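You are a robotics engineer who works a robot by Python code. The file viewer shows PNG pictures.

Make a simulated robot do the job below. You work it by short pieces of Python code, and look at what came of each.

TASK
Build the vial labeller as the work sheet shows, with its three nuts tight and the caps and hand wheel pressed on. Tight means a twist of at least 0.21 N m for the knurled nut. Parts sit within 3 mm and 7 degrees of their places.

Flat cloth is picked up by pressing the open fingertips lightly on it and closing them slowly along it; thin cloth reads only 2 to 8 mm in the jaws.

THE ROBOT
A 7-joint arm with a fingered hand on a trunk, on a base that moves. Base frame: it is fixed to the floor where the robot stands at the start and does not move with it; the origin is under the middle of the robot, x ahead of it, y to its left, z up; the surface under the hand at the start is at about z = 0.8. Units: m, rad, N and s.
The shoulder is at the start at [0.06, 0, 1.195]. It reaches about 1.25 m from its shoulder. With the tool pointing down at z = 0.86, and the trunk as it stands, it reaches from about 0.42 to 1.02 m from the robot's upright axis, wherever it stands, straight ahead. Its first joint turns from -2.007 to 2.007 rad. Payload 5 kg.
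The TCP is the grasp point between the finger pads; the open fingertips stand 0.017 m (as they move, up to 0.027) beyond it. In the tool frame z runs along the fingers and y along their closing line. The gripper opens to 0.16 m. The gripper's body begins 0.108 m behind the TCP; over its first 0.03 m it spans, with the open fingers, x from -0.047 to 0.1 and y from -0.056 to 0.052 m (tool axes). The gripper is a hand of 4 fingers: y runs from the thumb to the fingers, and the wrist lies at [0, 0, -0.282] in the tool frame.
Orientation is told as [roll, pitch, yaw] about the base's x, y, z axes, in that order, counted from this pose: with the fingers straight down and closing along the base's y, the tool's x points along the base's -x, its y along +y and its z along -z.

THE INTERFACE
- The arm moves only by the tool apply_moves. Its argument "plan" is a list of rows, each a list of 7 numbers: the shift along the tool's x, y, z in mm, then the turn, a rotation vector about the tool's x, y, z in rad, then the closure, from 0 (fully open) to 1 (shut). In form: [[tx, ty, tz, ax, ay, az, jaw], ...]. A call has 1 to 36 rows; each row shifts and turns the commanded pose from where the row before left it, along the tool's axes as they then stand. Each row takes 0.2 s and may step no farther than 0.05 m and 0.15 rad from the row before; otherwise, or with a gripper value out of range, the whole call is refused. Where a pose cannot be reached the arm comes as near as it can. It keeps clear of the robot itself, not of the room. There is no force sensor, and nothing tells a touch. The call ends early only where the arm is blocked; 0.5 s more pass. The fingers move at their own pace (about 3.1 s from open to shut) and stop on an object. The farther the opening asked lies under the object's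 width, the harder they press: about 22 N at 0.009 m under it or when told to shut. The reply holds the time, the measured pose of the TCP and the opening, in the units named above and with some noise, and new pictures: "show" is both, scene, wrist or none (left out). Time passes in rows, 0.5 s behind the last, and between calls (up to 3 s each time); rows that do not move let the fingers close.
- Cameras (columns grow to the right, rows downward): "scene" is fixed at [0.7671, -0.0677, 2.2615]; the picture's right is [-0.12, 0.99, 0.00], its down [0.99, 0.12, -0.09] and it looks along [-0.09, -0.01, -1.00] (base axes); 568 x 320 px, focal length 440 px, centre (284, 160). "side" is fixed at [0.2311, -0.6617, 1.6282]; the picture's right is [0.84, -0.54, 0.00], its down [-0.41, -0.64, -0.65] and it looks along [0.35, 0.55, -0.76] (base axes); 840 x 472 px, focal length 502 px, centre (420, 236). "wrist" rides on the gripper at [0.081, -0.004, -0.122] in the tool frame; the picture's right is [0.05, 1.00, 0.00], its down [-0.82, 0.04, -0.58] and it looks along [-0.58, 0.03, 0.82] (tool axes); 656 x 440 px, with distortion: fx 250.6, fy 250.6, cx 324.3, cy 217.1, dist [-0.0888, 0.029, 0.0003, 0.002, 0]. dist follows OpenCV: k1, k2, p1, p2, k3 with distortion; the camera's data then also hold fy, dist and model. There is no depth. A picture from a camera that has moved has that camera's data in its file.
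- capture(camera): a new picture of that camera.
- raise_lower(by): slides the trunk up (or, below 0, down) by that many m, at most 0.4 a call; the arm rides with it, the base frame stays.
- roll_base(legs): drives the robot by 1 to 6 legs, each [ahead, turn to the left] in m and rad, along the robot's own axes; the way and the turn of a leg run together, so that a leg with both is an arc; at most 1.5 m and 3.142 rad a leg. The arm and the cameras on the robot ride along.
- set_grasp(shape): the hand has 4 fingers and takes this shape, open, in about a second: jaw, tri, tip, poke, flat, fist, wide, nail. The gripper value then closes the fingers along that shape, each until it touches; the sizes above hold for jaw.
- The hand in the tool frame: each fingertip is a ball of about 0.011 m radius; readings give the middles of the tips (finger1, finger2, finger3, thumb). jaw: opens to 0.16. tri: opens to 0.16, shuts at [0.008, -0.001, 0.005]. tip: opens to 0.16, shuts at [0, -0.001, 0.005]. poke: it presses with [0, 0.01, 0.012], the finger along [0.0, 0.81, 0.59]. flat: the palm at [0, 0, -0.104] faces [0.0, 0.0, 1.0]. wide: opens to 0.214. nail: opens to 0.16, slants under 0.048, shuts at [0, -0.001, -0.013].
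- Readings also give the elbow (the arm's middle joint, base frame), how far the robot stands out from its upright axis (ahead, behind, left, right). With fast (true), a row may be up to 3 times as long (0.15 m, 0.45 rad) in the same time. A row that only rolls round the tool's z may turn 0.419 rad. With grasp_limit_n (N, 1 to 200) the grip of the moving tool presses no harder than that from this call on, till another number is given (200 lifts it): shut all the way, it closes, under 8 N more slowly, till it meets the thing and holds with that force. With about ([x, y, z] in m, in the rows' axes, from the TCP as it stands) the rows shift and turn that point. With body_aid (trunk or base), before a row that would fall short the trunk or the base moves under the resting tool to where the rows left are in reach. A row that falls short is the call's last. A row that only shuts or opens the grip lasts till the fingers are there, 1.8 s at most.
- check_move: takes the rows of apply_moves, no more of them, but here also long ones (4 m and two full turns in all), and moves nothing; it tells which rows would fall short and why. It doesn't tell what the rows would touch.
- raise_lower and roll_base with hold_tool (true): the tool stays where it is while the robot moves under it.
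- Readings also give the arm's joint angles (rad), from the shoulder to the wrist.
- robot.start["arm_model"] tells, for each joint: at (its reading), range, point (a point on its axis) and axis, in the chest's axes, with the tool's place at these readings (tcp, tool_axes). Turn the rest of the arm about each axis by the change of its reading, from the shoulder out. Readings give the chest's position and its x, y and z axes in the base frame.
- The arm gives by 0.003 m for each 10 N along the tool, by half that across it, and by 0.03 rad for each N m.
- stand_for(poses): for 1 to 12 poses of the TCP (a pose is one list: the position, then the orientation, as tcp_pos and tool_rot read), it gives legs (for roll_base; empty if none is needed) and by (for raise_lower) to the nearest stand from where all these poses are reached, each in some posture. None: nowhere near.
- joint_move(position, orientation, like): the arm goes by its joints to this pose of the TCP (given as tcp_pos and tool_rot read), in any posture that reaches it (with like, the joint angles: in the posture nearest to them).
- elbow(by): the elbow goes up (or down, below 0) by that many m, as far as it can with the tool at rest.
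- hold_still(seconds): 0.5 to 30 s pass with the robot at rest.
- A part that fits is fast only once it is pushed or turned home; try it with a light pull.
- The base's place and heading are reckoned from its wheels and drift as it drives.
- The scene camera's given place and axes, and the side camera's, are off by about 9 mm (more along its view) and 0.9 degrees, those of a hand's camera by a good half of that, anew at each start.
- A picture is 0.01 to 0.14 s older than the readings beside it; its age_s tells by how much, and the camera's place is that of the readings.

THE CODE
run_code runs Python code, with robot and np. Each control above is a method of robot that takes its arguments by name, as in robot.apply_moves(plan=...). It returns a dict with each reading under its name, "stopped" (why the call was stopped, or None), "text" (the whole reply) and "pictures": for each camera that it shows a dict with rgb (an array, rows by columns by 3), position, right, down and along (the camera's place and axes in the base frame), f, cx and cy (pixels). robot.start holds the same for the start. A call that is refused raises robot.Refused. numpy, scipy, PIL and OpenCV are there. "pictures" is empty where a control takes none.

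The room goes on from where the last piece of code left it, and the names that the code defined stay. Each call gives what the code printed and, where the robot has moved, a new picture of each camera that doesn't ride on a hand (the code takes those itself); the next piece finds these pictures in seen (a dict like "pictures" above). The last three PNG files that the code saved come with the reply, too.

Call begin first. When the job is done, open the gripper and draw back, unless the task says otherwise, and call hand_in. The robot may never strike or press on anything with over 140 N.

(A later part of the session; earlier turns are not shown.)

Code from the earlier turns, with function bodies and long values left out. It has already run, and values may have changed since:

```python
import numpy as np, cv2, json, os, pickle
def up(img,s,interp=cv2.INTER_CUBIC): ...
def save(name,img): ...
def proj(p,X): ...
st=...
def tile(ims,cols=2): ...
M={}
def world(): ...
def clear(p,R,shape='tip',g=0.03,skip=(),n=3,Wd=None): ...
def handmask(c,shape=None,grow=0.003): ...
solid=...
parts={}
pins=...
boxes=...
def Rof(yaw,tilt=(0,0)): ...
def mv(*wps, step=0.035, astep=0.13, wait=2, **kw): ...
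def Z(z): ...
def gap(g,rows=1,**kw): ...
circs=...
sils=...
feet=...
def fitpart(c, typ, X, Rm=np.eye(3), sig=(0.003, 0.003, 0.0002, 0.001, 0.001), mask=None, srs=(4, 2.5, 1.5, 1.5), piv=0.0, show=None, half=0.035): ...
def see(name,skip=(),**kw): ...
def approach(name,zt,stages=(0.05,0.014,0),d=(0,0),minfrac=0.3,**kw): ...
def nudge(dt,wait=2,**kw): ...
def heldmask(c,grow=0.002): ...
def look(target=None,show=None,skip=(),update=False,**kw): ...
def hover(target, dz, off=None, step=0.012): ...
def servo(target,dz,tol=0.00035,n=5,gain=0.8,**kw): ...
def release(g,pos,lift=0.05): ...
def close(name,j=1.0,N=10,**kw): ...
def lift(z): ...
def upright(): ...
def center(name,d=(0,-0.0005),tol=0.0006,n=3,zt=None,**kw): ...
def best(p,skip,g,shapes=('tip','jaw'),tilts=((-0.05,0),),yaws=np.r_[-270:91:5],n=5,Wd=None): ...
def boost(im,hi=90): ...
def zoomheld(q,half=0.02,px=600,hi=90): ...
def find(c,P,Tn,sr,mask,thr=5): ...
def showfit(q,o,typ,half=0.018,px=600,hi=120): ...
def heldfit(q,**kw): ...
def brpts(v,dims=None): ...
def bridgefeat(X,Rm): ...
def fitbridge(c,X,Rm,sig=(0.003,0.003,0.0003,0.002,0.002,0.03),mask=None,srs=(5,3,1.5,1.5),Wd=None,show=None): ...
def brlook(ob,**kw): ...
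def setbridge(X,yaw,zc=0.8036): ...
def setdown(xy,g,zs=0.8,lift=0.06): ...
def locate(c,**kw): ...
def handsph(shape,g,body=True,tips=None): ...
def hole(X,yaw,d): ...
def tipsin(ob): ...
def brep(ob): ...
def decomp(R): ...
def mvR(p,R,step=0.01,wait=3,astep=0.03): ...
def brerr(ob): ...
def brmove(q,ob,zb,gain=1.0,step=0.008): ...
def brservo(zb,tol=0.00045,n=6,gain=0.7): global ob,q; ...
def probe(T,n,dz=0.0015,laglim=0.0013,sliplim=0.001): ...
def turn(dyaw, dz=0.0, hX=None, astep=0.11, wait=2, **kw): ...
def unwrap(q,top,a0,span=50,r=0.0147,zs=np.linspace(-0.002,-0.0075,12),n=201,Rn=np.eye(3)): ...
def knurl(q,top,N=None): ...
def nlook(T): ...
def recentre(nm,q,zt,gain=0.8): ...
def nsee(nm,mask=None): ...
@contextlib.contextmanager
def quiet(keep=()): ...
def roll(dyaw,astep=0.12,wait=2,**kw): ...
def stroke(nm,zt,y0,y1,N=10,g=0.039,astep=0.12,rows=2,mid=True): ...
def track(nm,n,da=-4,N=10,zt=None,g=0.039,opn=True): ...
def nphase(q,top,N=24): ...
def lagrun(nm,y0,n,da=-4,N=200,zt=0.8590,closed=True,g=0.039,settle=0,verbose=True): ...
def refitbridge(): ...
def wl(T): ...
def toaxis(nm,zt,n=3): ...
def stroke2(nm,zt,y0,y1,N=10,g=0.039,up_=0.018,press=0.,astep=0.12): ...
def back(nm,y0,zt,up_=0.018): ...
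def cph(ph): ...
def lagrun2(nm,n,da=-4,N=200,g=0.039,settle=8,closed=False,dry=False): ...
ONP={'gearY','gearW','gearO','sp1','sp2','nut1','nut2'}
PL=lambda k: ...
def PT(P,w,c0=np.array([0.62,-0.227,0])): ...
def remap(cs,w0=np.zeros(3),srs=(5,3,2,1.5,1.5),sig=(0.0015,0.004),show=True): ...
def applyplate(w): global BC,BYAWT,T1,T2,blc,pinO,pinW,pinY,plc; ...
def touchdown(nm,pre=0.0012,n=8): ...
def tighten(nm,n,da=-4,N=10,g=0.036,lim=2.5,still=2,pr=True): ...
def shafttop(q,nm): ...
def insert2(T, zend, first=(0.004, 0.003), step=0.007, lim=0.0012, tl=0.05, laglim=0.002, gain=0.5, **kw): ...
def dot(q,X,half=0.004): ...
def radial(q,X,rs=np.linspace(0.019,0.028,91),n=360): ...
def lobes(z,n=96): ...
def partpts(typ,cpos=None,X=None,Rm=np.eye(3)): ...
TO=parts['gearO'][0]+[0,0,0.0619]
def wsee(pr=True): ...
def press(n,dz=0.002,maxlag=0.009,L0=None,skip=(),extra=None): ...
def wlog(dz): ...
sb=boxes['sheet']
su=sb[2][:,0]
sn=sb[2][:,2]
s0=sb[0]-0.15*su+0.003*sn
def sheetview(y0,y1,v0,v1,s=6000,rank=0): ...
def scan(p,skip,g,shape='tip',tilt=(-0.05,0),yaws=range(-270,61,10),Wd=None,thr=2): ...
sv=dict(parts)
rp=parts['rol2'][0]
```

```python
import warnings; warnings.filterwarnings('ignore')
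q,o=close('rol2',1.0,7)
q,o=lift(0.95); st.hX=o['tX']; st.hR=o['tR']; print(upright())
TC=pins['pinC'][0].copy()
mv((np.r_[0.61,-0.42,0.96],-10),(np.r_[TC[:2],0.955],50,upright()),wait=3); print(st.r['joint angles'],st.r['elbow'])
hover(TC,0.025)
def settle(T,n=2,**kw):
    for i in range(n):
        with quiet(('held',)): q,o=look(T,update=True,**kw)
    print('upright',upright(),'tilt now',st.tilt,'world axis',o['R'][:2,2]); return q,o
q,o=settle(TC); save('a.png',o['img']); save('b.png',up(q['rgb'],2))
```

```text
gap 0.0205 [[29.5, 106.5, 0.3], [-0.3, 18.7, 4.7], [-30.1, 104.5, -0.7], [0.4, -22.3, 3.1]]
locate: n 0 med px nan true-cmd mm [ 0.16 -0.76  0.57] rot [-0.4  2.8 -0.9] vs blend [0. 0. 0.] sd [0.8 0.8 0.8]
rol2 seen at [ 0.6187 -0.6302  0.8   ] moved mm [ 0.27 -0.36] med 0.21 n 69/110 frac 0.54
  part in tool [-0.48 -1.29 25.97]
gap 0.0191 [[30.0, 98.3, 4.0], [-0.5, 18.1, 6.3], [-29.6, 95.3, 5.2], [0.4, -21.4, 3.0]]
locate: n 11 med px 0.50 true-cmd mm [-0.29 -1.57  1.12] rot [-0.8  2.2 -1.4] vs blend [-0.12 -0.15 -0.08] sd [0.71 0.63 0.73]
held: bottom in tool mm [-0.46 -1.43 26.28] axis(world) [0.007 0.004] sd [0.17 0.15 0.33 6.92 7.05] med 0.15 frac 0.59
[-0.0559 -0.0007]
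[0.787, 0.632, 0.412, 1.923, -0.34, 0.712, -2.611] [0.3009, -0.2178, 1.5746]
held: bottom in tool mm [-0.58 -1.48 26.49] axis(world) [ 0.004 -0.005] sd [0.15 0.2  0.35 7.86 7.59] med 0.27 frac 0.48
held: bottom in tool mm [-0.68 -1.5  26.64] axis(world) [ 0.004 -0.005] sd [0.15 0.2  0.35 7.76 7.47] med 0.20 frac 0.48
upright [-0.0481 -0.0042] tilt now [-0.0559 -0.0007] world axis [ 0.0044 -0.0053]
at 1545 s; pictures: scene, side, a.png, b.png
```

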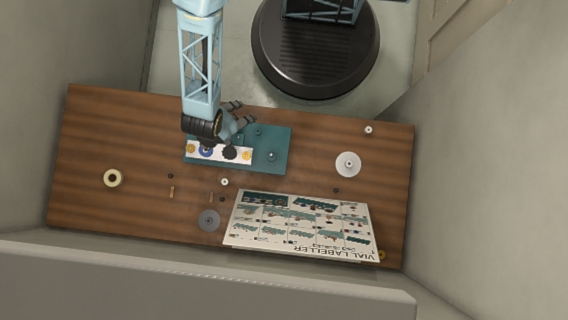

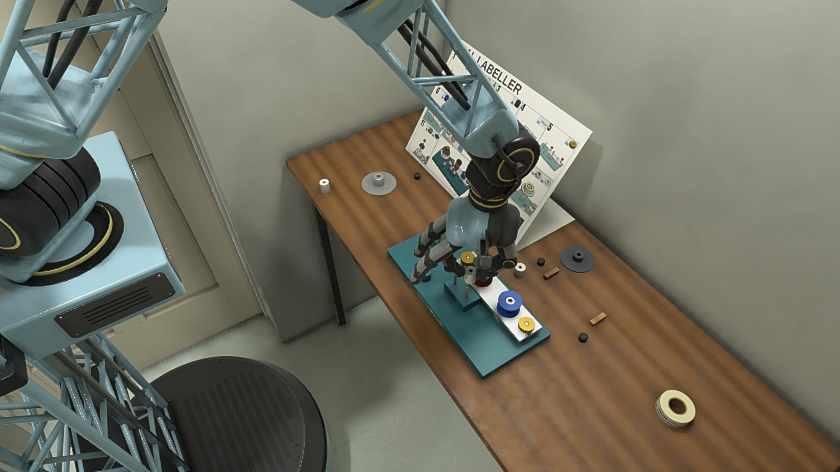

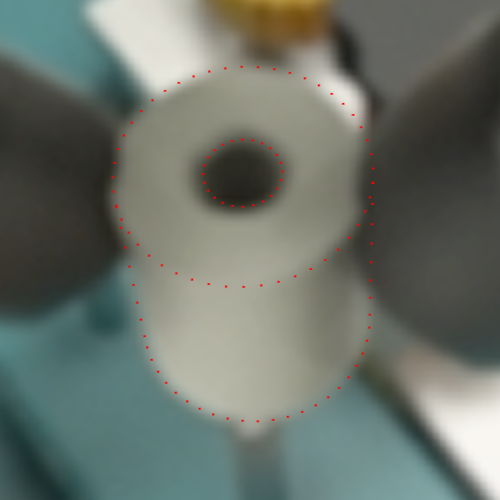

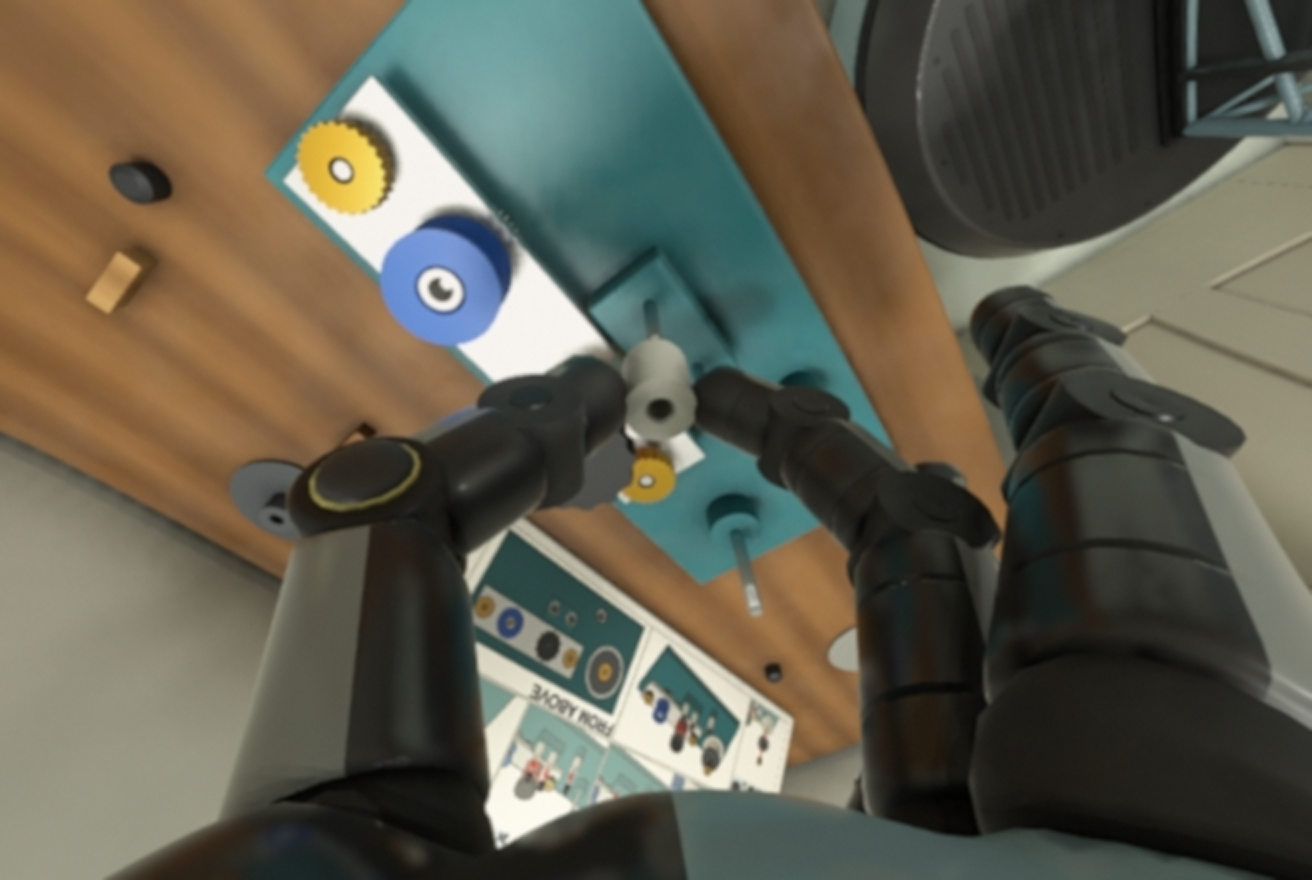

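```python
def pintop(q,pn):
    X=pins[pn][0]; circs['_p']=[(M[pn][1][0],0.0)]; solid['_p']=[(pins[pn][1],-0.02,-0.001)]; sils['_p']=[(pins[pn][1],-0.016,-0.002)]
    o=fitpart(q,'_p',X,sig=(0.0006,0.0006,0.00005,0.0005,0.0005),mask=heldmask(q),half=0.012,srs=(2,1.5,1.5)); print(pn,'top off mm',np.round(o['z'][:2]*1e3,2),'n',o['n'],'/',o['N'],'med %.2f'%o['med']); return o
def aim(pn,side=16,dz=0.002,tol=0.00028,**kw):
    T=pins[pn][0].copy(); nudge([-side,0,0],wait=3)
    with quiet(): q,o=look(T,**kw)
    op=pintop(q,pn)
    if op['n']>15: T[:2]+=0.7*op['z'][:2]
    off=q['P']-st.p; hover(T,0.008,off)
    with quiet(('>>',)): q,o=servo(T,dz,n=9,tol=tol,gain=0.65,**kw)
    save('b.png',tile([op['img'],o['img']],2)); return T,q,o
print(M['pinC'])
T,q,o=aim('pinC')
if np.linalg.norm(o['err'][:2])<0.0004: ok,q,o=insert2(T,0.8395,first=(0.0035,0.002,0.004),step=0.007,tl=0.07)
```

```text
(array([ 0.603 , -0.2581,  0.8739]), array([0.0018]))
pinC top off mm [-0.4 -0. ] n 36 / 40 med 0.25
  >> bottom - target mm [0.05 0.42 7.79]
  >> bottom - target mm [0.45 0.2  3.84]
  >> bottom - target mm [-0.55  0.03  3.07]
  >> bottom - target mm [ 0.12 -0.04  2.32]
  bottom-target [ 0.2   0.02 -1.09] z 0.8728 axis [-0.006 -0.001] slip [-0.11 -0.1   0.04] lag 0.16 frac 0.50 gap 0.019
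  bottom-target [ 0.41  0.87 -3.66] z 0.8702 axis [-0.008  0.002] slip [-0.07 -0.07  0.05] lag -0.40 frac 0.51 gap 0.019
  bottom-target [ 0.71  0.16 -7.01] z 0.8669 axis [-0.009 -0.021] slip [-0.08 -0.26 -0.  ] lag 0.20 frac 0.51 gap 0.019
  bottom-target [  0.21   0.9  -13.72] z 0.8602 axis [ 0.002 -0.079] slip [ 0.09 -1.01 -0.07] lag 0.39 frac 0.53 gap 0.0189
STOP: slip, tilt or lag
at 1554 s; pictures: scene, side, b.png, a.png
```

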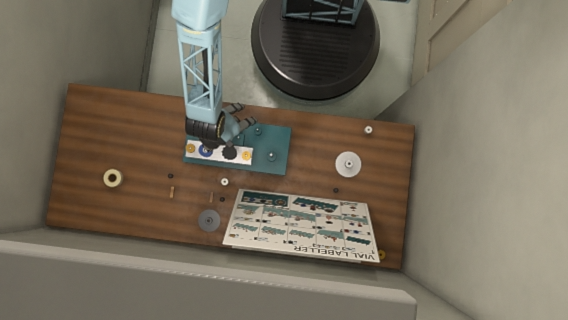

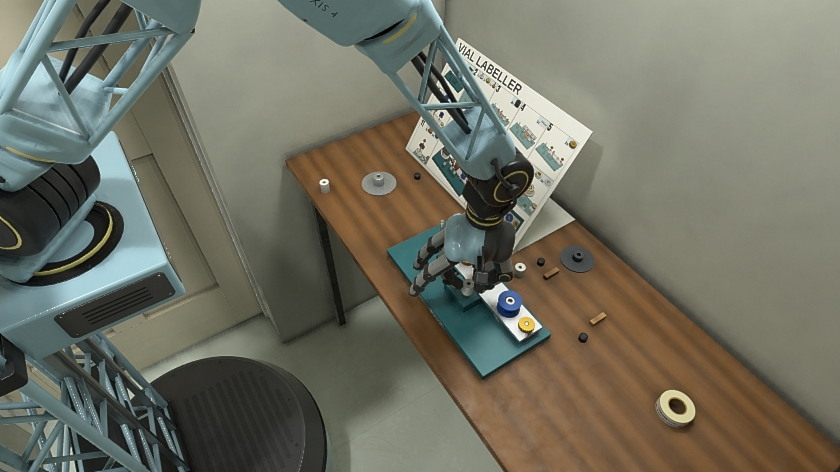

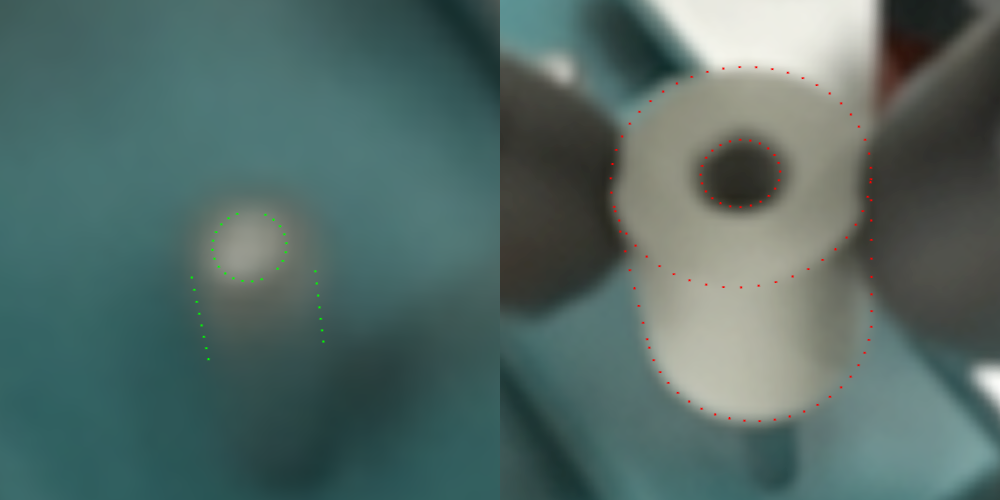

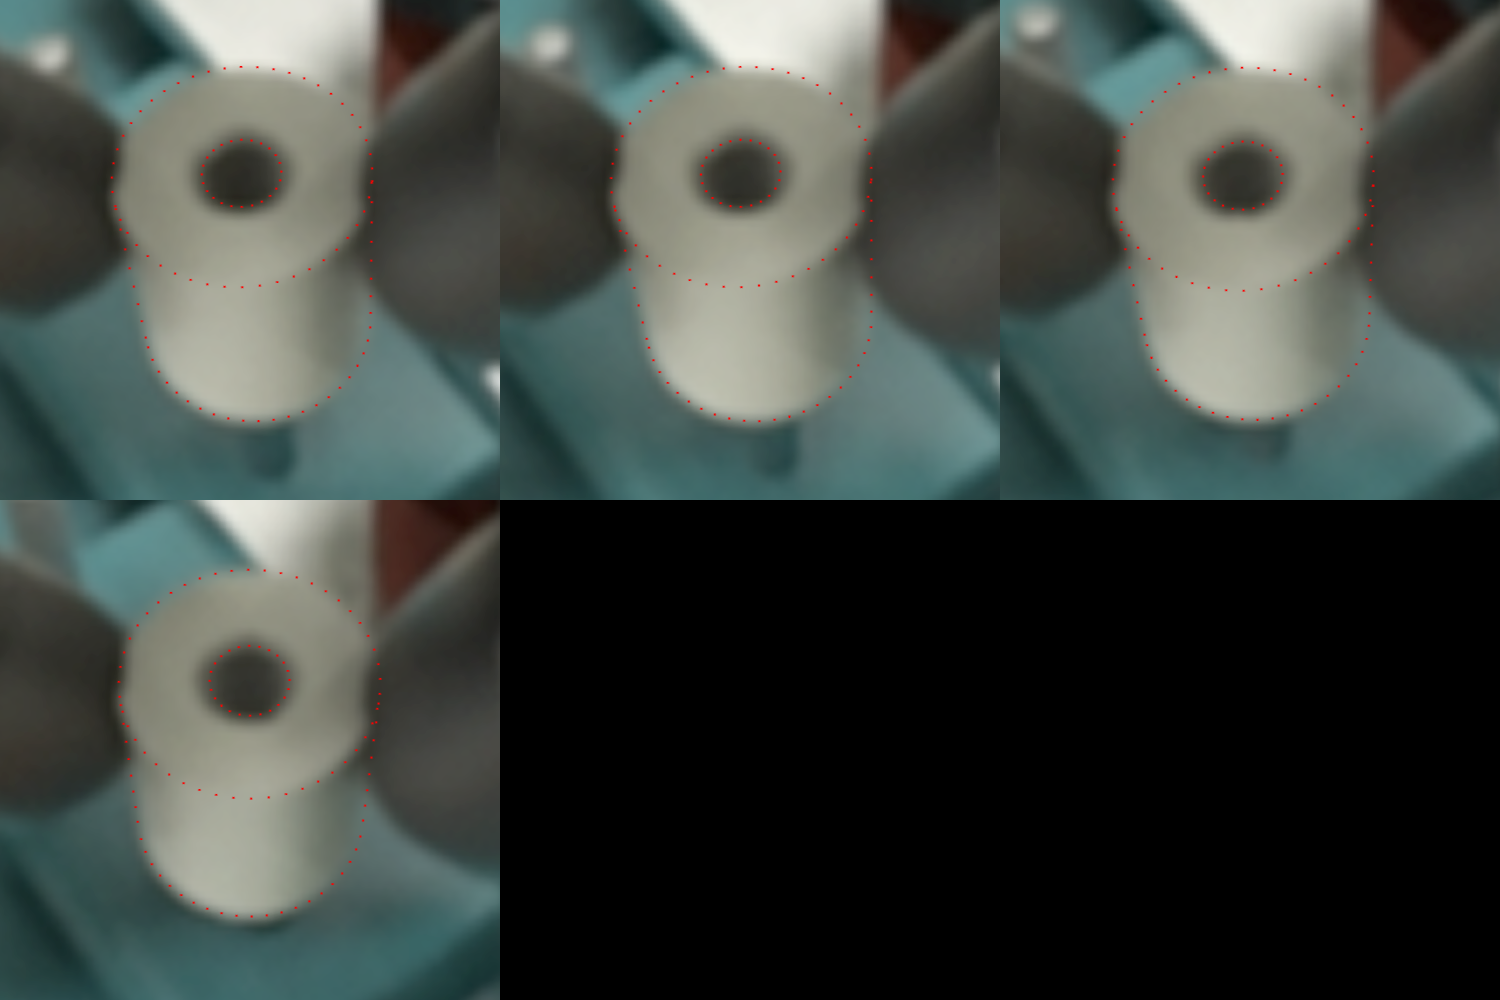

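```python
def insert2(T,zend,first=(0.004,0.003),step=0.007,lim=0.0015,tl=0.09,laglim=0.002,gain=0.6,steer0=False,**kw):
    ims=[]
    with quiet(): q,o=look(T,**kw)
    h=solid[st.htyp][-1][2]; top0=o['tX']+o['tR']@[0,0,h]; l0=(q['P']-st.p)[2]; i=0; ok=True
    while o['X'][2]>zend+0.0004 and i<16:
        dz=min(first[i] if i<len(first) else step,o['X'][2]-zend+0.0002)
        gp=o['X']+o['R']@[0,0,o['tX'][2]-0.005]     # the gripped point on the part's axis
        lat=-gain*(gp-T)[:2] if (i>0 or steer0) else np.zeros(2)
        mv((st.p+np.r_[lat,-dz],None,None,0.002 if i<len(first) else 0.0035),wait=2)
        with quiet(): q,o=look(T,update=True,**kw)
        top=o['tX']+o['tR']@[0,0,h]; lag=(q['P']-st.p)[2]-l0; ims.append(o['img']); i+=1
        print('  bottom-target',np.round(o['err']*1e3,2),'z %.4f'%o['X'][2],'axis',np.round(o['R'][:2,2],3),'slip',np.round((top-top0)*1e3,2),'lag %.2f'%(lag*1e3),'frac %.2f'%o['frac'],'gap',st.r['finger_gap'])
        if np.linalg.norm(top-top0)>lim or np.linalg.norm(o['R'][:2,2])>tl or lag>laglim: print('STOP: slip, tilt or lag'); ok=False; break
    save('a.png',tile(ims[-6:],3)); return ok,q,o
with quiet(): q,o=look(T,update=True,sig=(0.001,0.001,0.0004,0.08,0.08))
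ok,q,o=insert2(T,0.8400,first=(0.002,),step=0.007,steer0=True)
```

```text
bottom-target [ -0.1    1.15 -16.54] z 0.8574 axis [-0.001 -0.073] slip [-0.09 -0.01 -0.06] lag -0.72 frac 0.52 gap 0.0189
  bottom-target [ -0.17   1.02 -23.17] z 0.8507 axis [ 0.002 -0.026] slip [-0.12  0.51  0.05] lag -0.21 frac 0.58 gap 0.0191
  bottom-target [ -0.03   1.03 -30.36] z 0.8435 axis [ 0.001 -0.034] slip [-0.16  0.87  0.12] lag -0.35 frac 0.50 gap 0.0191
  bottom-target [  0.02   1.2  -34.06] z 0.8398 axis [-0.011 -0.035] slip [-0.28  1.08  0.22] lag -0.23 frac 0.52 gap 0.019
at 1558 s; pictures: scene, side, a.png
```

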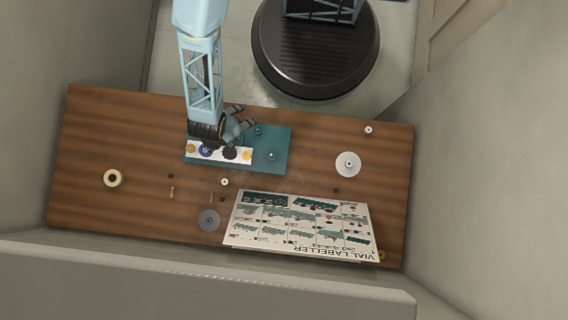

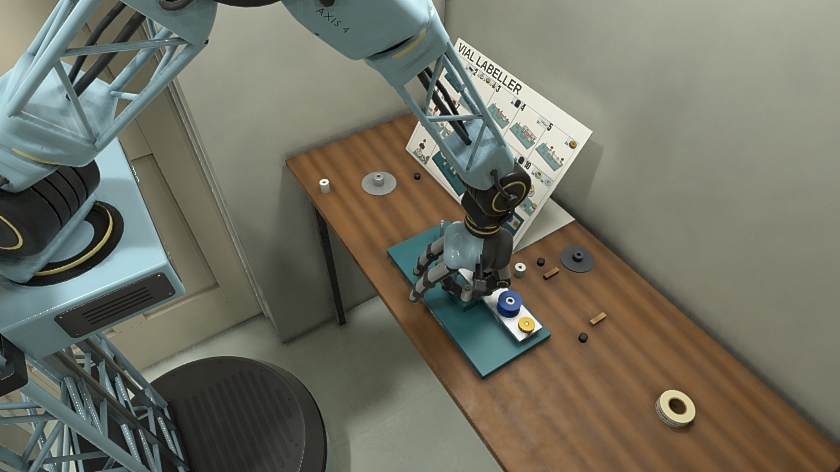

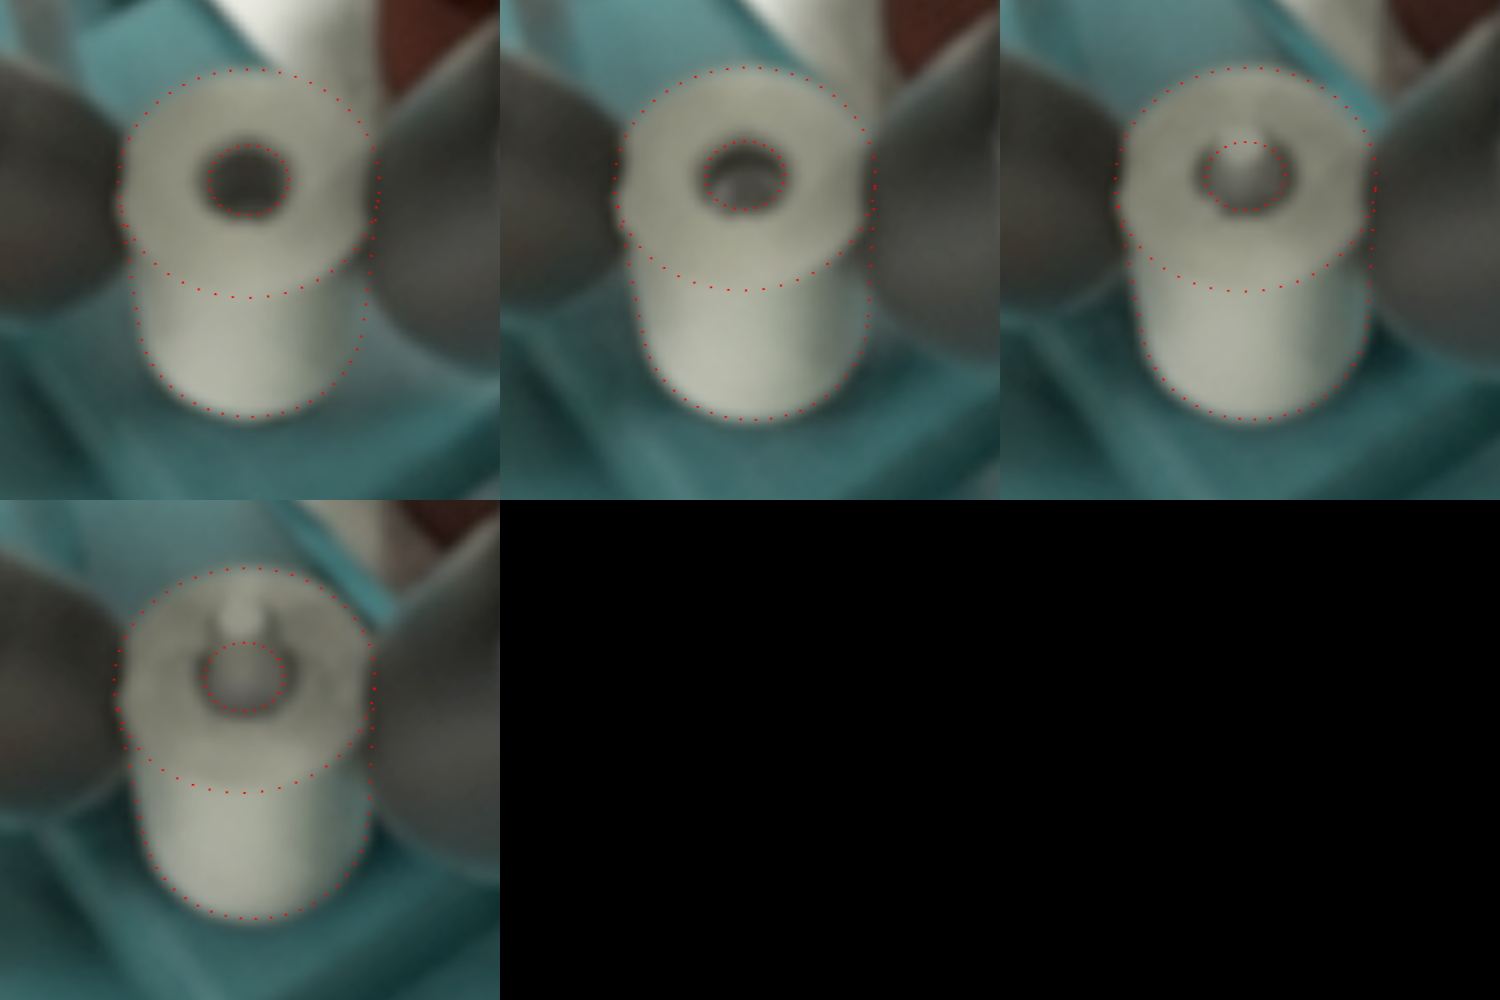

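```python
import inspect
np.set_printoptions(precision=4,suppress=True)
for k,v in parts.items(): print(k,v)
for k,v in pins.items(): print(k,v)
print(boxes)
for k in solid: print(k,solid[k],'|',circs.get(k),'|',sils.get(k))
print(ONP, vars(st).keys())
```

```text
reel (array([0.6401, 0.1384, 0.8   ]), 'reel')
rol1 (array([0.521 , 0.1889, 0.8   ]), 'rol')
rol3 (array([ 0.7464, -0.2567,  0.8   ]), 'rol')
nut3 (array([0.9224, 0.2725, 0.8   ]), 'nut')
disc (array([ 0.8774, -0.2934,  0.8   ]), 'disc')
cap1 (array([0.7315, 0.1072, 0.8   ]), 'cap')
cap2 (array([ 0.8044, -0.2593,  0.8   ]), 'cap')
cap3 (array([ 0.7497, -0.4381,  0.8   ]), 'cap')
gearY (array([ 0.6552, -0.2855,  0.818 ]), 'gearY')
gearW (array([ 0.6542, -0.3253,  0.818 ]), 'gearW')
gearO (array([ 0.6554, -0.2456,  0.818 ]), 'gearO')
sp2 (array([ 0.6538, -0.3755,  0.818 ]), 'sp')
sp1 (array([ 0.6566, -0.1954,  0.818 ]), 'sp')
roll (array([ 0.7784, -0.62  ,  0.8   ]), 'roll')
nut1 (array([ 0.6538, -0.3755,  0.8392]), 'nut')
nut2 (array([ 0.6566, -0.1954,  0.8392]), 'nut')
red (array([ 0.6551, -0.2447,  0.8392]), 'red')
blue (array([ 0.6545, -0.3256,  0.8392]), 'blue')
wheel (array([ 0.6554, -0.2456,  0.8702]), 'wheel')
post (array([ 0.6476, -0.115 ,  0.8939]), 0.004)
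stud1 (array([ 0.6566, -0.1954,  0.8537]), 0.004)
stud2 (array([ 0.6538, -0.3755,  0.8537]), 0.004)
pinA (array([ 0.5717, -0.169 ,  0.8742]), 0.003)
pinB (array([ 0.603 , -0.2256,  0.8739]), 0.003)
pinC (array([ 0.6025, -0.2636,  0.8739]), 0.003)
{'plate': (array([ 0.6208, -0.2329,  0.809 ]), array([0.0795, 0.1697, 0.009 ]), array([[ 0.9999,  0.0145,  0.    ],
       [-0.0145,  0.9999,  0.    ],
       [ 0.    ,  0.    ,  1.    ]])), 'block': (array([ 0.6057, -0.2442,  0.827 ]), array([0.0187, 0.033 , 0.0115]), array([[ 0.9999,  0.0142,  0.    ],
       [-0.0142,  0.9999,  0.    ],
       [ 0.    ,  0.    ,  1.    ]])), 'sheet': (array([0.8349, 0.001 , 0.9293]), array([0.15 , 0.213, 0.004]), array([[ 0.4999,  0.    , -0.8661],
       [-0.    ,  1.    ,  0.    ],
       [ 0.8661,  0.    ,  0.4999]])), 'foot': (array([0.856, 0.002, 0.802]), array([0.099, 0.212, 0.002])), 'stick1': (array([ 0.8006, -0.4236,  0.805 ]), array([0.019, 0.005, 0.005])), 'stick2': (array([ 0.8025, -0.2947,  0.805 ]), array([0.019, 0.005, 0.005])), 'bridge': (array([ 0.655 , -0.2845,  0.8356]), array([0.1064, 0.0273, 0.0036]), array([[ 0.0063, -1.    ,  0.    ],
       [ 1.    ,  0.0063,  0.    ],
       [ 0.    ,  0.    ,  1.    ]]))}
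gearW [(0.025, 0, 0.0105), (0.008, 0, 0.0455)] | [(0.00797, 0.0458), (0.0044, 0.0458), (0.0243, 0.0105)] | [(0.008, 0.012, 0.045)]
gearO [(0.025, 0, 0.0105), (0.008, 0, 0.0625)] | [(0.00797, 0.0619), (0.0042, 0.0619), (0.024, 0.0105)] | [(0.008, 0.012, 0.062)]
gearY [(0.017, 0, 0.0105)] | [(0.0041, 0.0108), (0.0163, 0.0108)] | None
blue [(0.022, 0, 0.026)] | [(0.0221, 0.0262), (0.00855, 0.0262)] | None
red [(0.02, 0, 0.025)] | [(0.0201, 0.025), (0.0085, 0.025)] | [(0.02, 0, 0.025)]
reel [(0.042, 0, 0.003), (0.012, 0, 0.0252)] | [(0.0422, 0.0028), (0.0121, 0.0253), (0.0042, 0.0253)] | None
roll [(0.0283, 0, 0.0215)] | [(0.0283, 0.0214), (0.0153, 0.0214), (0.013, 0.0214)] | [(0.028, 0, 0.021)]
rol [(0.011, 0, 0.026)] | [(0.0108, 0.0258), (0.0033, 0.0258)] | [(0.0108, 0, 0.026)]
sp [(0.009, 0, 0.014)] | [(0.009, 0.014), (0.0047, 0.014)] | [(0.009, 0, 0.014)]
nut [(0.015, 0, 0.0145)] | [(0.01465, 0.0146), (0.00385, 0.0146)] | None
disc [(0.036, 0, 0.003), (0.0105, 0, 0.017)] | [(0.0358, 0.0029), (0.0105, 0.0168), (0.004, 0.0168)] | None
wheel [(0.013, 0, 0.0105), (0.024, 0.0105, 0.0215)] | [] | None
cap [(0.008, 0, 0.014)] | [] | [(0.008, 0, 0.01)]
_s [(0.008, 0, 0.0625)] | [(0.00797, 0.0619), (0.0042, 0.0619)] | None
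_p [(0.003, -0.02, -0.001)] | [(np.float64(0.00177684540253304), 0.0)] | [(0.003, -0.016, -0.002)]
{'wheel', 'red', 'gearW', 'sp2', 'nut1', 'nut2', 'blue', 'gearY', 'sp1', 'gearO'} dict_keys(['p', 'R', 'jaw', 'r', 'log', 'shots', 'mp', 'mR', 'shape', 'yaw', 'tilt', 'held', 'hX', 'hR', 'htyp'])
at 1558 s; pictures: none, as the robot has not moved
```

```python
release(0.030,np.r_[pins['pinC'][0][:2],0.839],lift=0.06); ONP.add('rol2')
q,o=see('rol2',sig=(0.002,0.002,0.002,0.01,0.01)); print(o['z']); save('a.png',o['img']); save('b.png',up(q['rgb'],2))
scan([0.7464,-0.2567,0.826],('rol3',),0.036)
scan(np.r_[pins['pinB'][0][:2],0.866],('pinB',),0.030)
```

```text
locate: n 447 med px 0.25 true-cmd mm [ 0.79 -1.99  2.02] rot [ 2.1 -4.4  1.8] vs blend [ 0.04 -0.57  0.08] sd [0.16 0.15 0.13]
rol2 seen at [ 0.6022 -0.2628  0.8381] moved mm [-0.3   0.79] med 0.12 n 84/99 frac 0.66
[-0.0003  0.0008 -0.0009  0.0011 -0.0032]
   [(-180, 7.9, 'plate'), (-170, 3.4, 'sheet'), (-150, 6.2, 'sheet'), (-140, 8.2, 'stick2'), (-130, 8.5, 'table')]
   [(-240, 5.1, 'wheel.1'), (-230, 6.7, 'rol2.0'), (-60, 5.4, 'wheel.1'), (-50, 5.6, 'rol2.0')]
at 1561 s; pictures: scene, side, a.png, b.png
```

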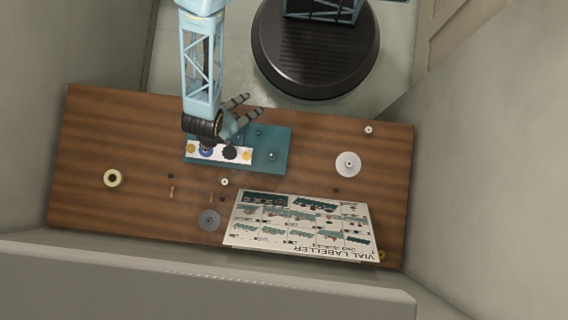

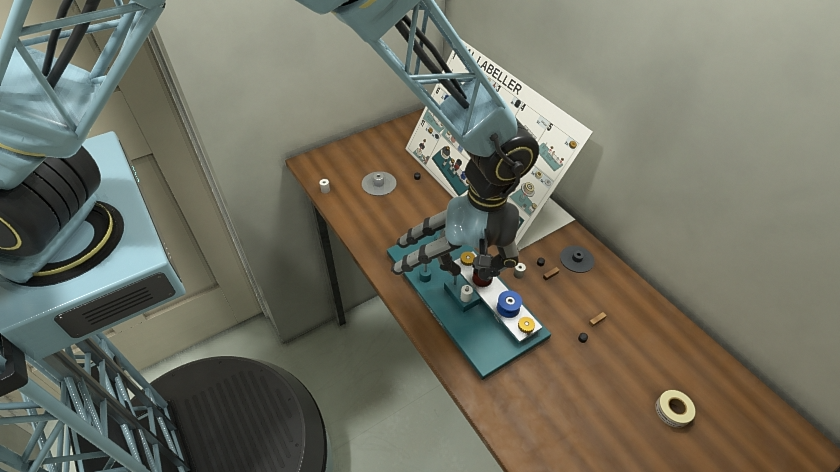

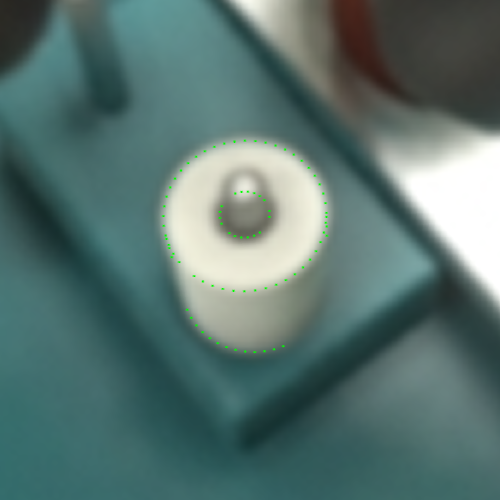

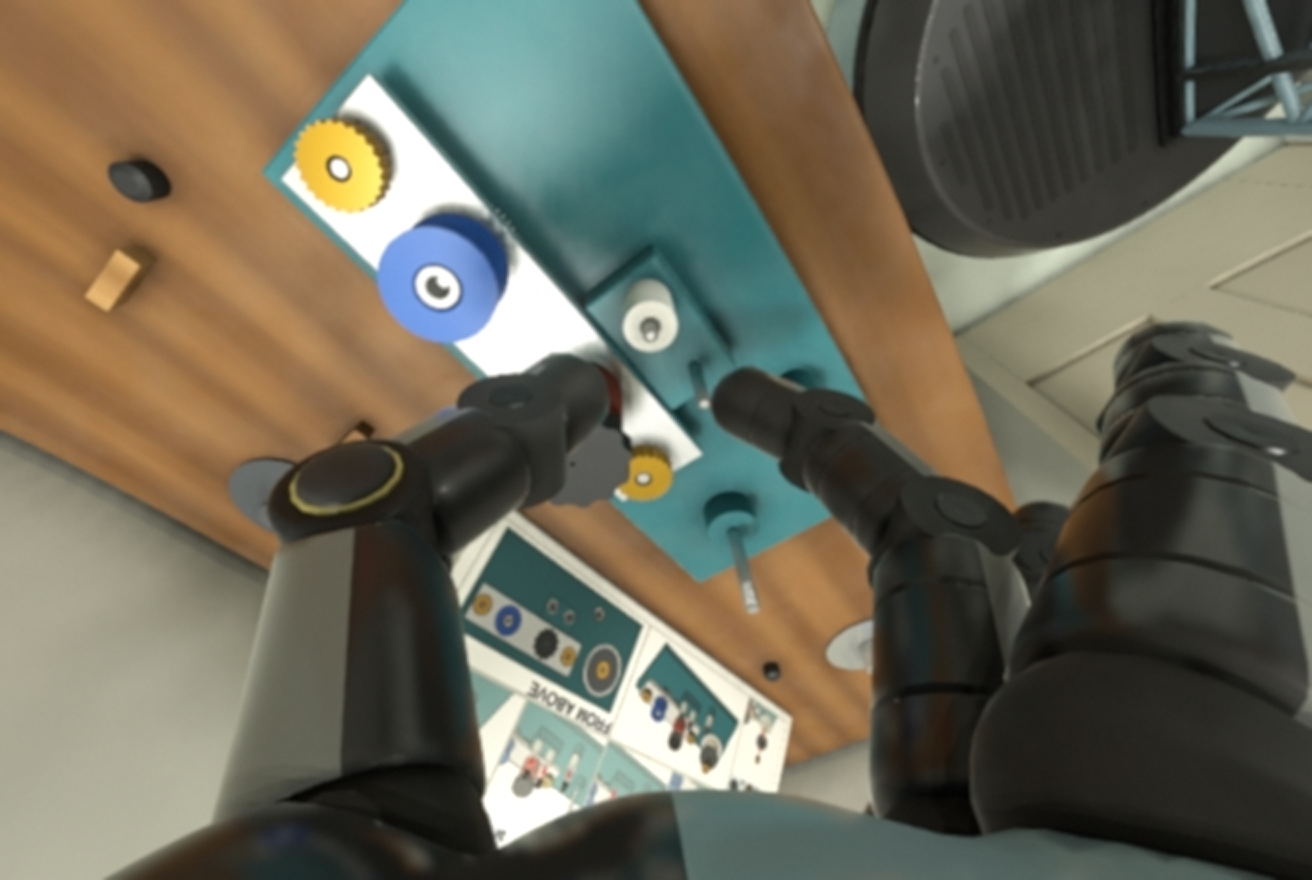

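```python
def pathck(*wps,g=0.036,skip=(),n=12,Wd=None):
    Wd=Wd or world(); p0=st.p.copy(); y0=np.degrees(st.yaw); t0=np.array(st.tilt); worst=(999,)
    for w in wps:
        w=list(w)+[None]*(3-len(w))
        p1=p0 if w[0] is None else np.array([a if a is not None else b for a,b in zip(w[0],p0)],float)
        y1=y0 if w[1] is None else w[1]; t1=t0 if w[2] is None else np.array(w[2],float)
        m=(999,)
        for s in np.linspace(0,1,n):
            c_=clear(p0+s*(p1-p0),Rof(np.radians(y0+s*(y1-y0)),t0+s*(t1-t0)),st.shape,g,skip,1,Wd)[0]
            if c_[0]<m[0]: m=(c_[0],c_[1],round(s,2))
        print('  leg',np.round(p1,3),y1,m); worst=min(worst,m); p0,y0,t0=p1,y1,t1
    return worst[0]
wp=[(Z(0.97),),([0.62,-0.30,0.97],-132,(-0.05,0)),([0.7464,-0.2567,0.95],),(Z(0.876),)]
m=pathck(*wp); assert m>5
gap(0.036,1); mv(*wp[:3],wait=2); print(st.r['elbow'] if 'elbow' in st.r else '')
q,o=approach('rol3',0.826); q,o=center('rol3')
```

```text
leg [ 0.601 -0.263  0.97 ] 50.0 (25.2, 'wheel.1', np.float64(0.0))
  leg [ 0.62 -0.3   0.97] -132 (63.0, 'wheel.1', np.float64(0.55))
  leg [ 0.746 -0.257  0.95 ] -132 (47.1, 'wheel.1', np.float64(0.73))
  leg [ 0.746 -0.257  0.876] -132 (22.8, 'wheel.1', np.float64(1.0))
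[0.4369, -0.046, 1.5224]
locate: n 388 med px 0.31 true-cmd mm [ 1.29 -1.85  1.87] rot [ 3.   2.8 -2.3] vs blend [ 0.53 -0.56  0.35] sd [0.14 0.1  0.09]
rol3 seen at [ 0.7463 -0.2566  0.7999] moved mm [-0.16  0.14] med 0.19 n 80/100 frac 0.71
  part in tool frame mm [ 0.47 -5.98 77.74]
locate: n 348 med px 0.31 true-cmd mm [ 0.7  -2.2   2.01] rot [ 3.4  2.2 -2.9] vs blend [ 0.6  -0.89  0.17] sd [0.09 0.07 0.06]
rol3 seen at [ 0.7463 -0.2567  0.7998] moved mm [-0.11  0.03] med 0.24 n 97/110 frac 0.81
  part in tool frame mm [ 0.56 -1.55 40.26]
locate: n 319 med px 0.30 true-cmd mm [ 1.19 -2.43  1.58] rot [ 1.6  1.5 -2.3] vs blend [ 0.29 -0.63 -0.09] sd [0.1  0.07 0.06]
rol3 seen at [ 0.7464 -0.2567  0.7998] moved mm [-0.08  0.  ] med 0.19 n 86/110 frac 0.72
  part in tool frame mm [-0.15 -1.7  25.68]
locate: n 331 med px 0.32 true-cmd mm [ 1.16 -2.44  1.58] rot [ 1.7  1.2 -2. ] vs blend [ 0.25 -0.64 -0.09] sd [0.1  0.07 0.06]
rol3 seen at [ 0.7463 -0.2567  0.7998] moved mm [-0.03 -0.03] med 0.18 n 85/110 frac 0.71
  part off the pinch (tool mm) [-0.16 -0.2  -0.01] tcp z 0.8256
at 1573 s; pictures: scene, side, a.png, b.png
```

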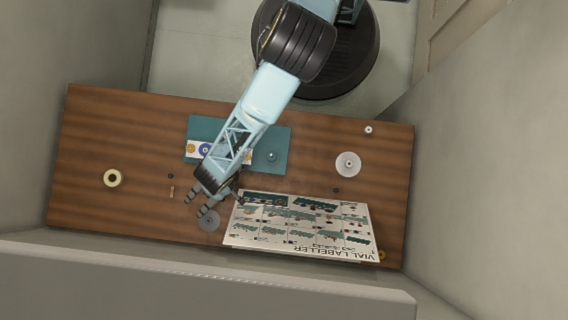

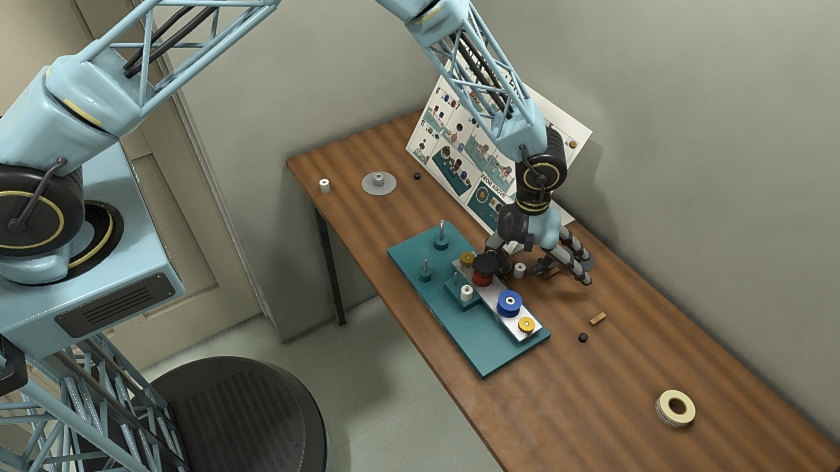

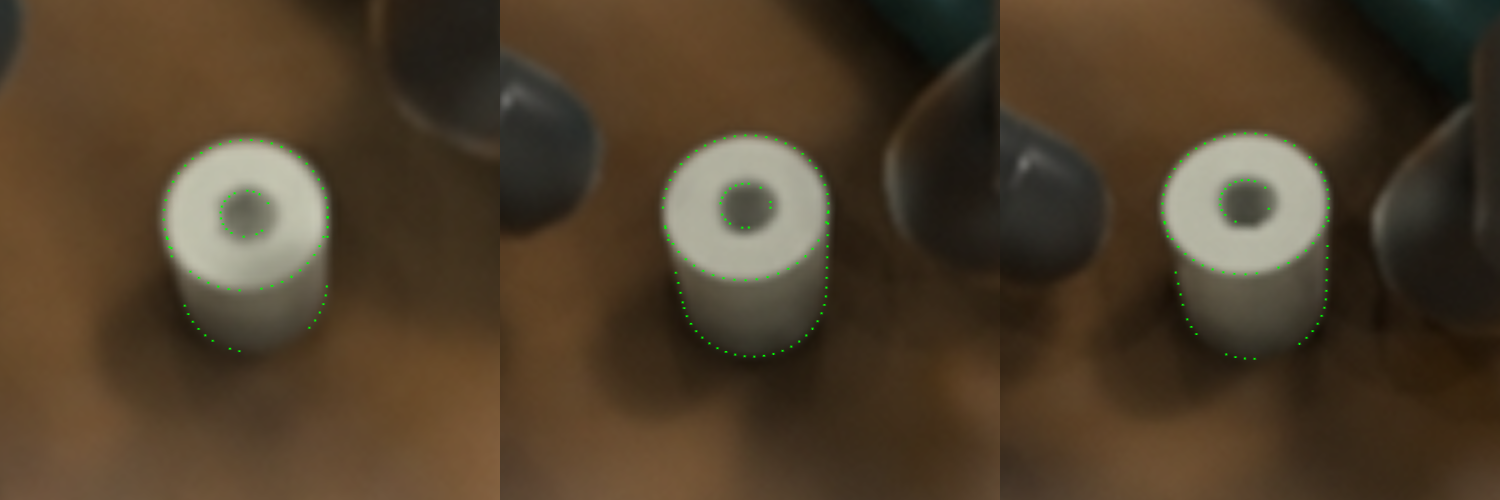

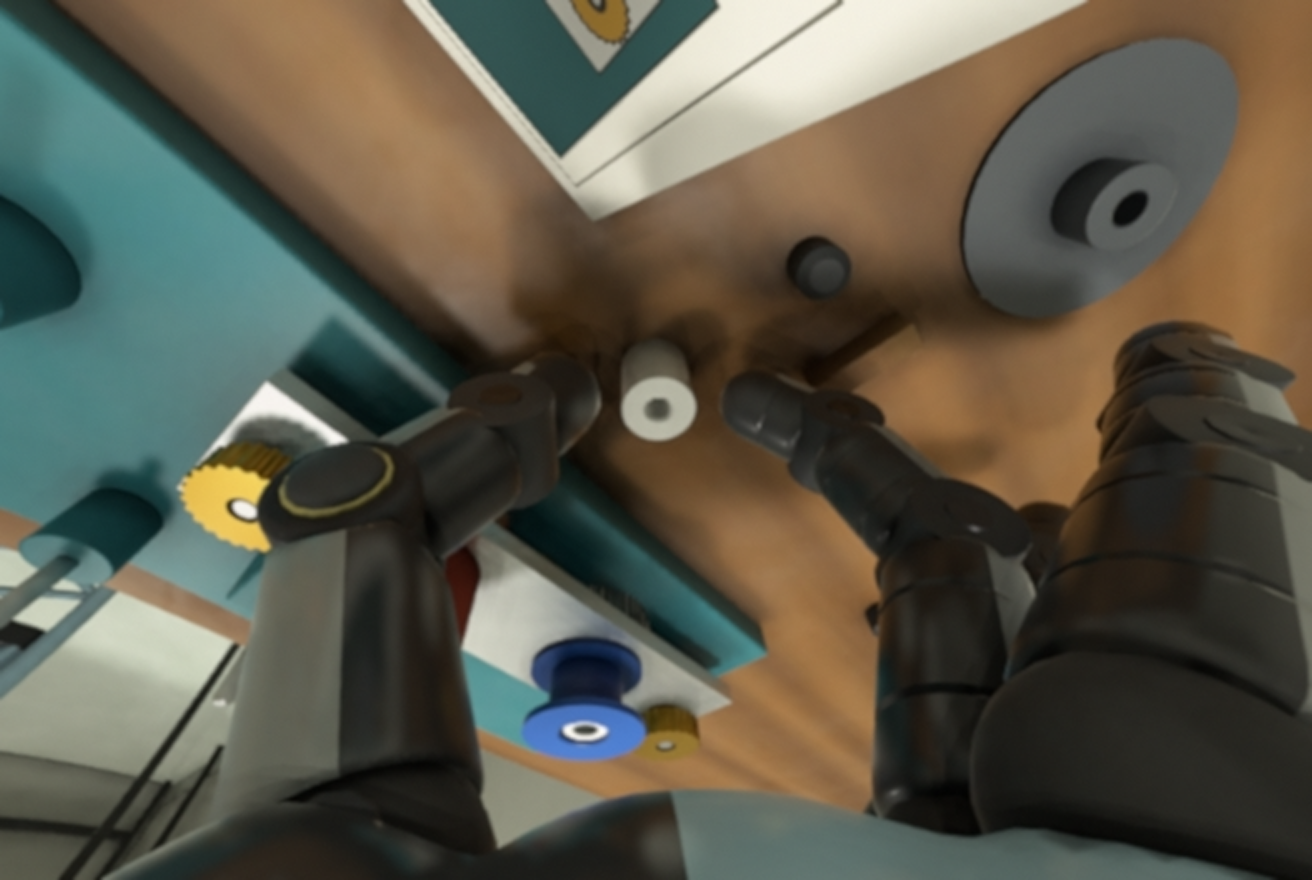

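```python
q,o=close('rol3',1.0,7)
q,o=lift(0.90); st.hX=o['tX']; st.hR=o['tR']; print(st.hX,upright())
save('a.png',o['img'])
pB=pins['pinB'][0]
for yw in (-236,-233,-230,-56,-53,-50):
    print(yw,clear(np.r_[pB[:2],0.866],Rof(np.radians(yw),upright()),'tip',0.03,('pinB',),3))
```

```text
gap 0.0158 [[30.2, 102.9, 0.7], [0.3, 19.1, 6.0], [-30.4, 102.8, 1.1], [-0.6, -18.9, 4.0]]
locate: n 329 med px 0.31 true-cmd mm [ 0.99 -2.44  1.6 ] rot [ 1.  -0.  -1.2] vs blend [ 0.1  -0.69 -0.07] sd [0.1  0.07 0.06]
rol3 seen at [ 0.7473 -0.2579  0.7999] moved mm [ 0.92 -1.15] med 0.26 n 57/110 frac 0.44
  part in tool [-0.26 -0.16 25.73]
gap 0.0158 [[30.8, 94.7, 4.2], [0.3, 19.1, 6.0], [-30.6, 93.9, 3.7], [-0.6, -18.9, 4.0]]
locate: n 411 med px 0.30 true-cmd mm [ 1.12 -2.65  1.56] rot [ 2.8  1.9 -2.2] vs blend [ 0.8  -1.3   0.68] sd [0.16 0.13 0.09]
held: bottom in tool mm [-0.37 -0.1  26.12] axis(world) [ 0.007 -0.   ] sd [0.13 0.19 0.33 7.37 6.81] med 0.19 frac 0.65
[-0.0004 -0.0001  0.0261] [-0.0521  0.0052]
-236 [(7.8, 'wheel.1'), (8.6, 'nut2.0'), (9.4, 'rol2.0')]
-233 [(8.0, 'rol2.0'), (8.8, 'nut2.0'), (9.6, 'bridge')]
-230 [(6.7, 'rol2.0'), (9.2, 'nut2.0'), (9.8, 'bridge')]
-56 [(8.5, 'wheel.1'), (8.6, 'rol2.0'), (10.6, 'nut2.0')]
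-53 [(7.1, 'rol2.0'), (10.8, 'block'), (10.9, 'nut2.0')]
-50 [(5.6, 'rol2.0'), (10.6, 'block'), (10.6, 'post')]
at 1577 s; pictures: scene, side, a.png
```

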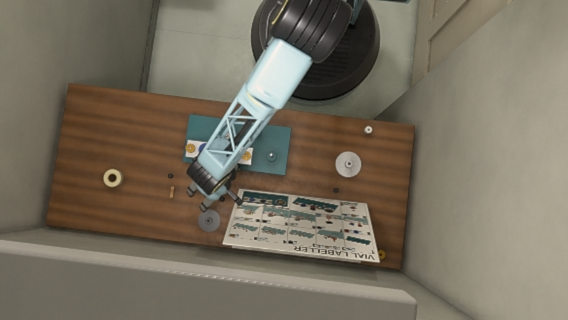

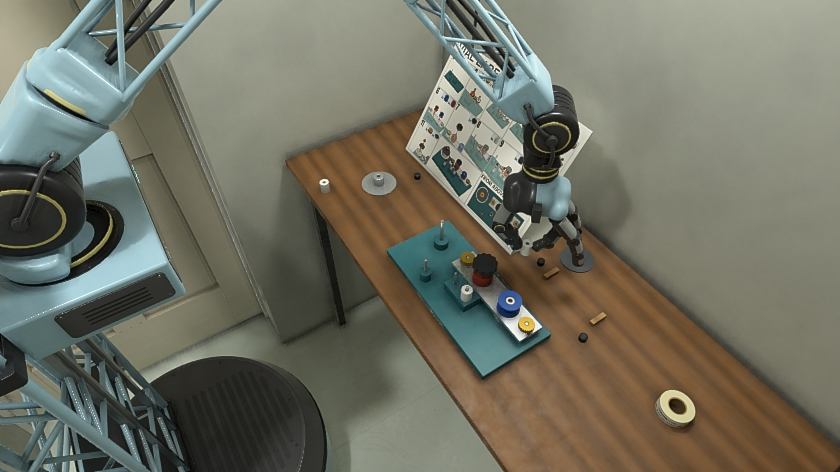

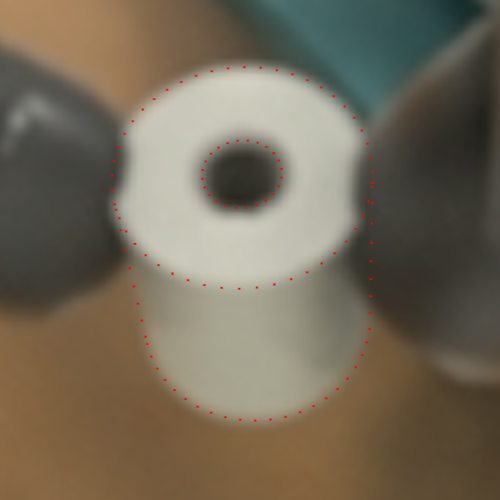

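```python
wp=[(Z(0.96),),([0.62,-0.25,0.96],-56,upright()),([pB[0],pB[1],0.94],)]
m=pathck(*wp,g=0.022); assert m>5
mv(*wp,wait=2,step=0.03); T=pB.copy(); hover(T,0.025)
q,o=settle(T); mv((st.p,None,upright()),wait=3)
T,q,o=aim('pinB'); save('a.png',up(q['rgb'],2))
```

```text
leg [ 0.746 -0.254  0.96 ] -132.0 (35.3, 'wheel.1', np.float64(0.0))
  leg [ 0.62 -0.25  0.96] -56 (34.8, 'sheet', np.float64(0.45))
  leg [ 0.603 -0.226  0.94 ] -56 (38.2, 'wheel.1', np.float64(1.0))
held: bottom in tool mm [-0.56  0.13 26.43] axis(world) [-0.007  0.009] sd [0.17 0.18 0.35 7.88 7.82] med 0.25 frac 0.56
held: bottom in tool mm [-0.67  0.16 26.74] axis(world) [-0.003  0.004] sd [0.17 0.17 0.35 7.74 7.83] med 0.27 frac 0.58
upright [-0.0498  0.0101] tilt now [-0.0521  0.0052] world axis [-0.0029  0.0037]
pinB top off mm [0.02 0.16] n 32 / 40 med 0.13
  >> bottom - target mm [-0.81 -0.24  7.95]
  >> bottom - target mm [-0.6  -0.23  3.82]
  >> bottom - target mm [ 0.34 -0.26  2.71]
  >> bottom - target mm [0.24 0.69 1.63]
  >> bottom - target mm [0.1  0.19 1.63]
at 1588 s; pictures: scene, side, b.png, a.png
```

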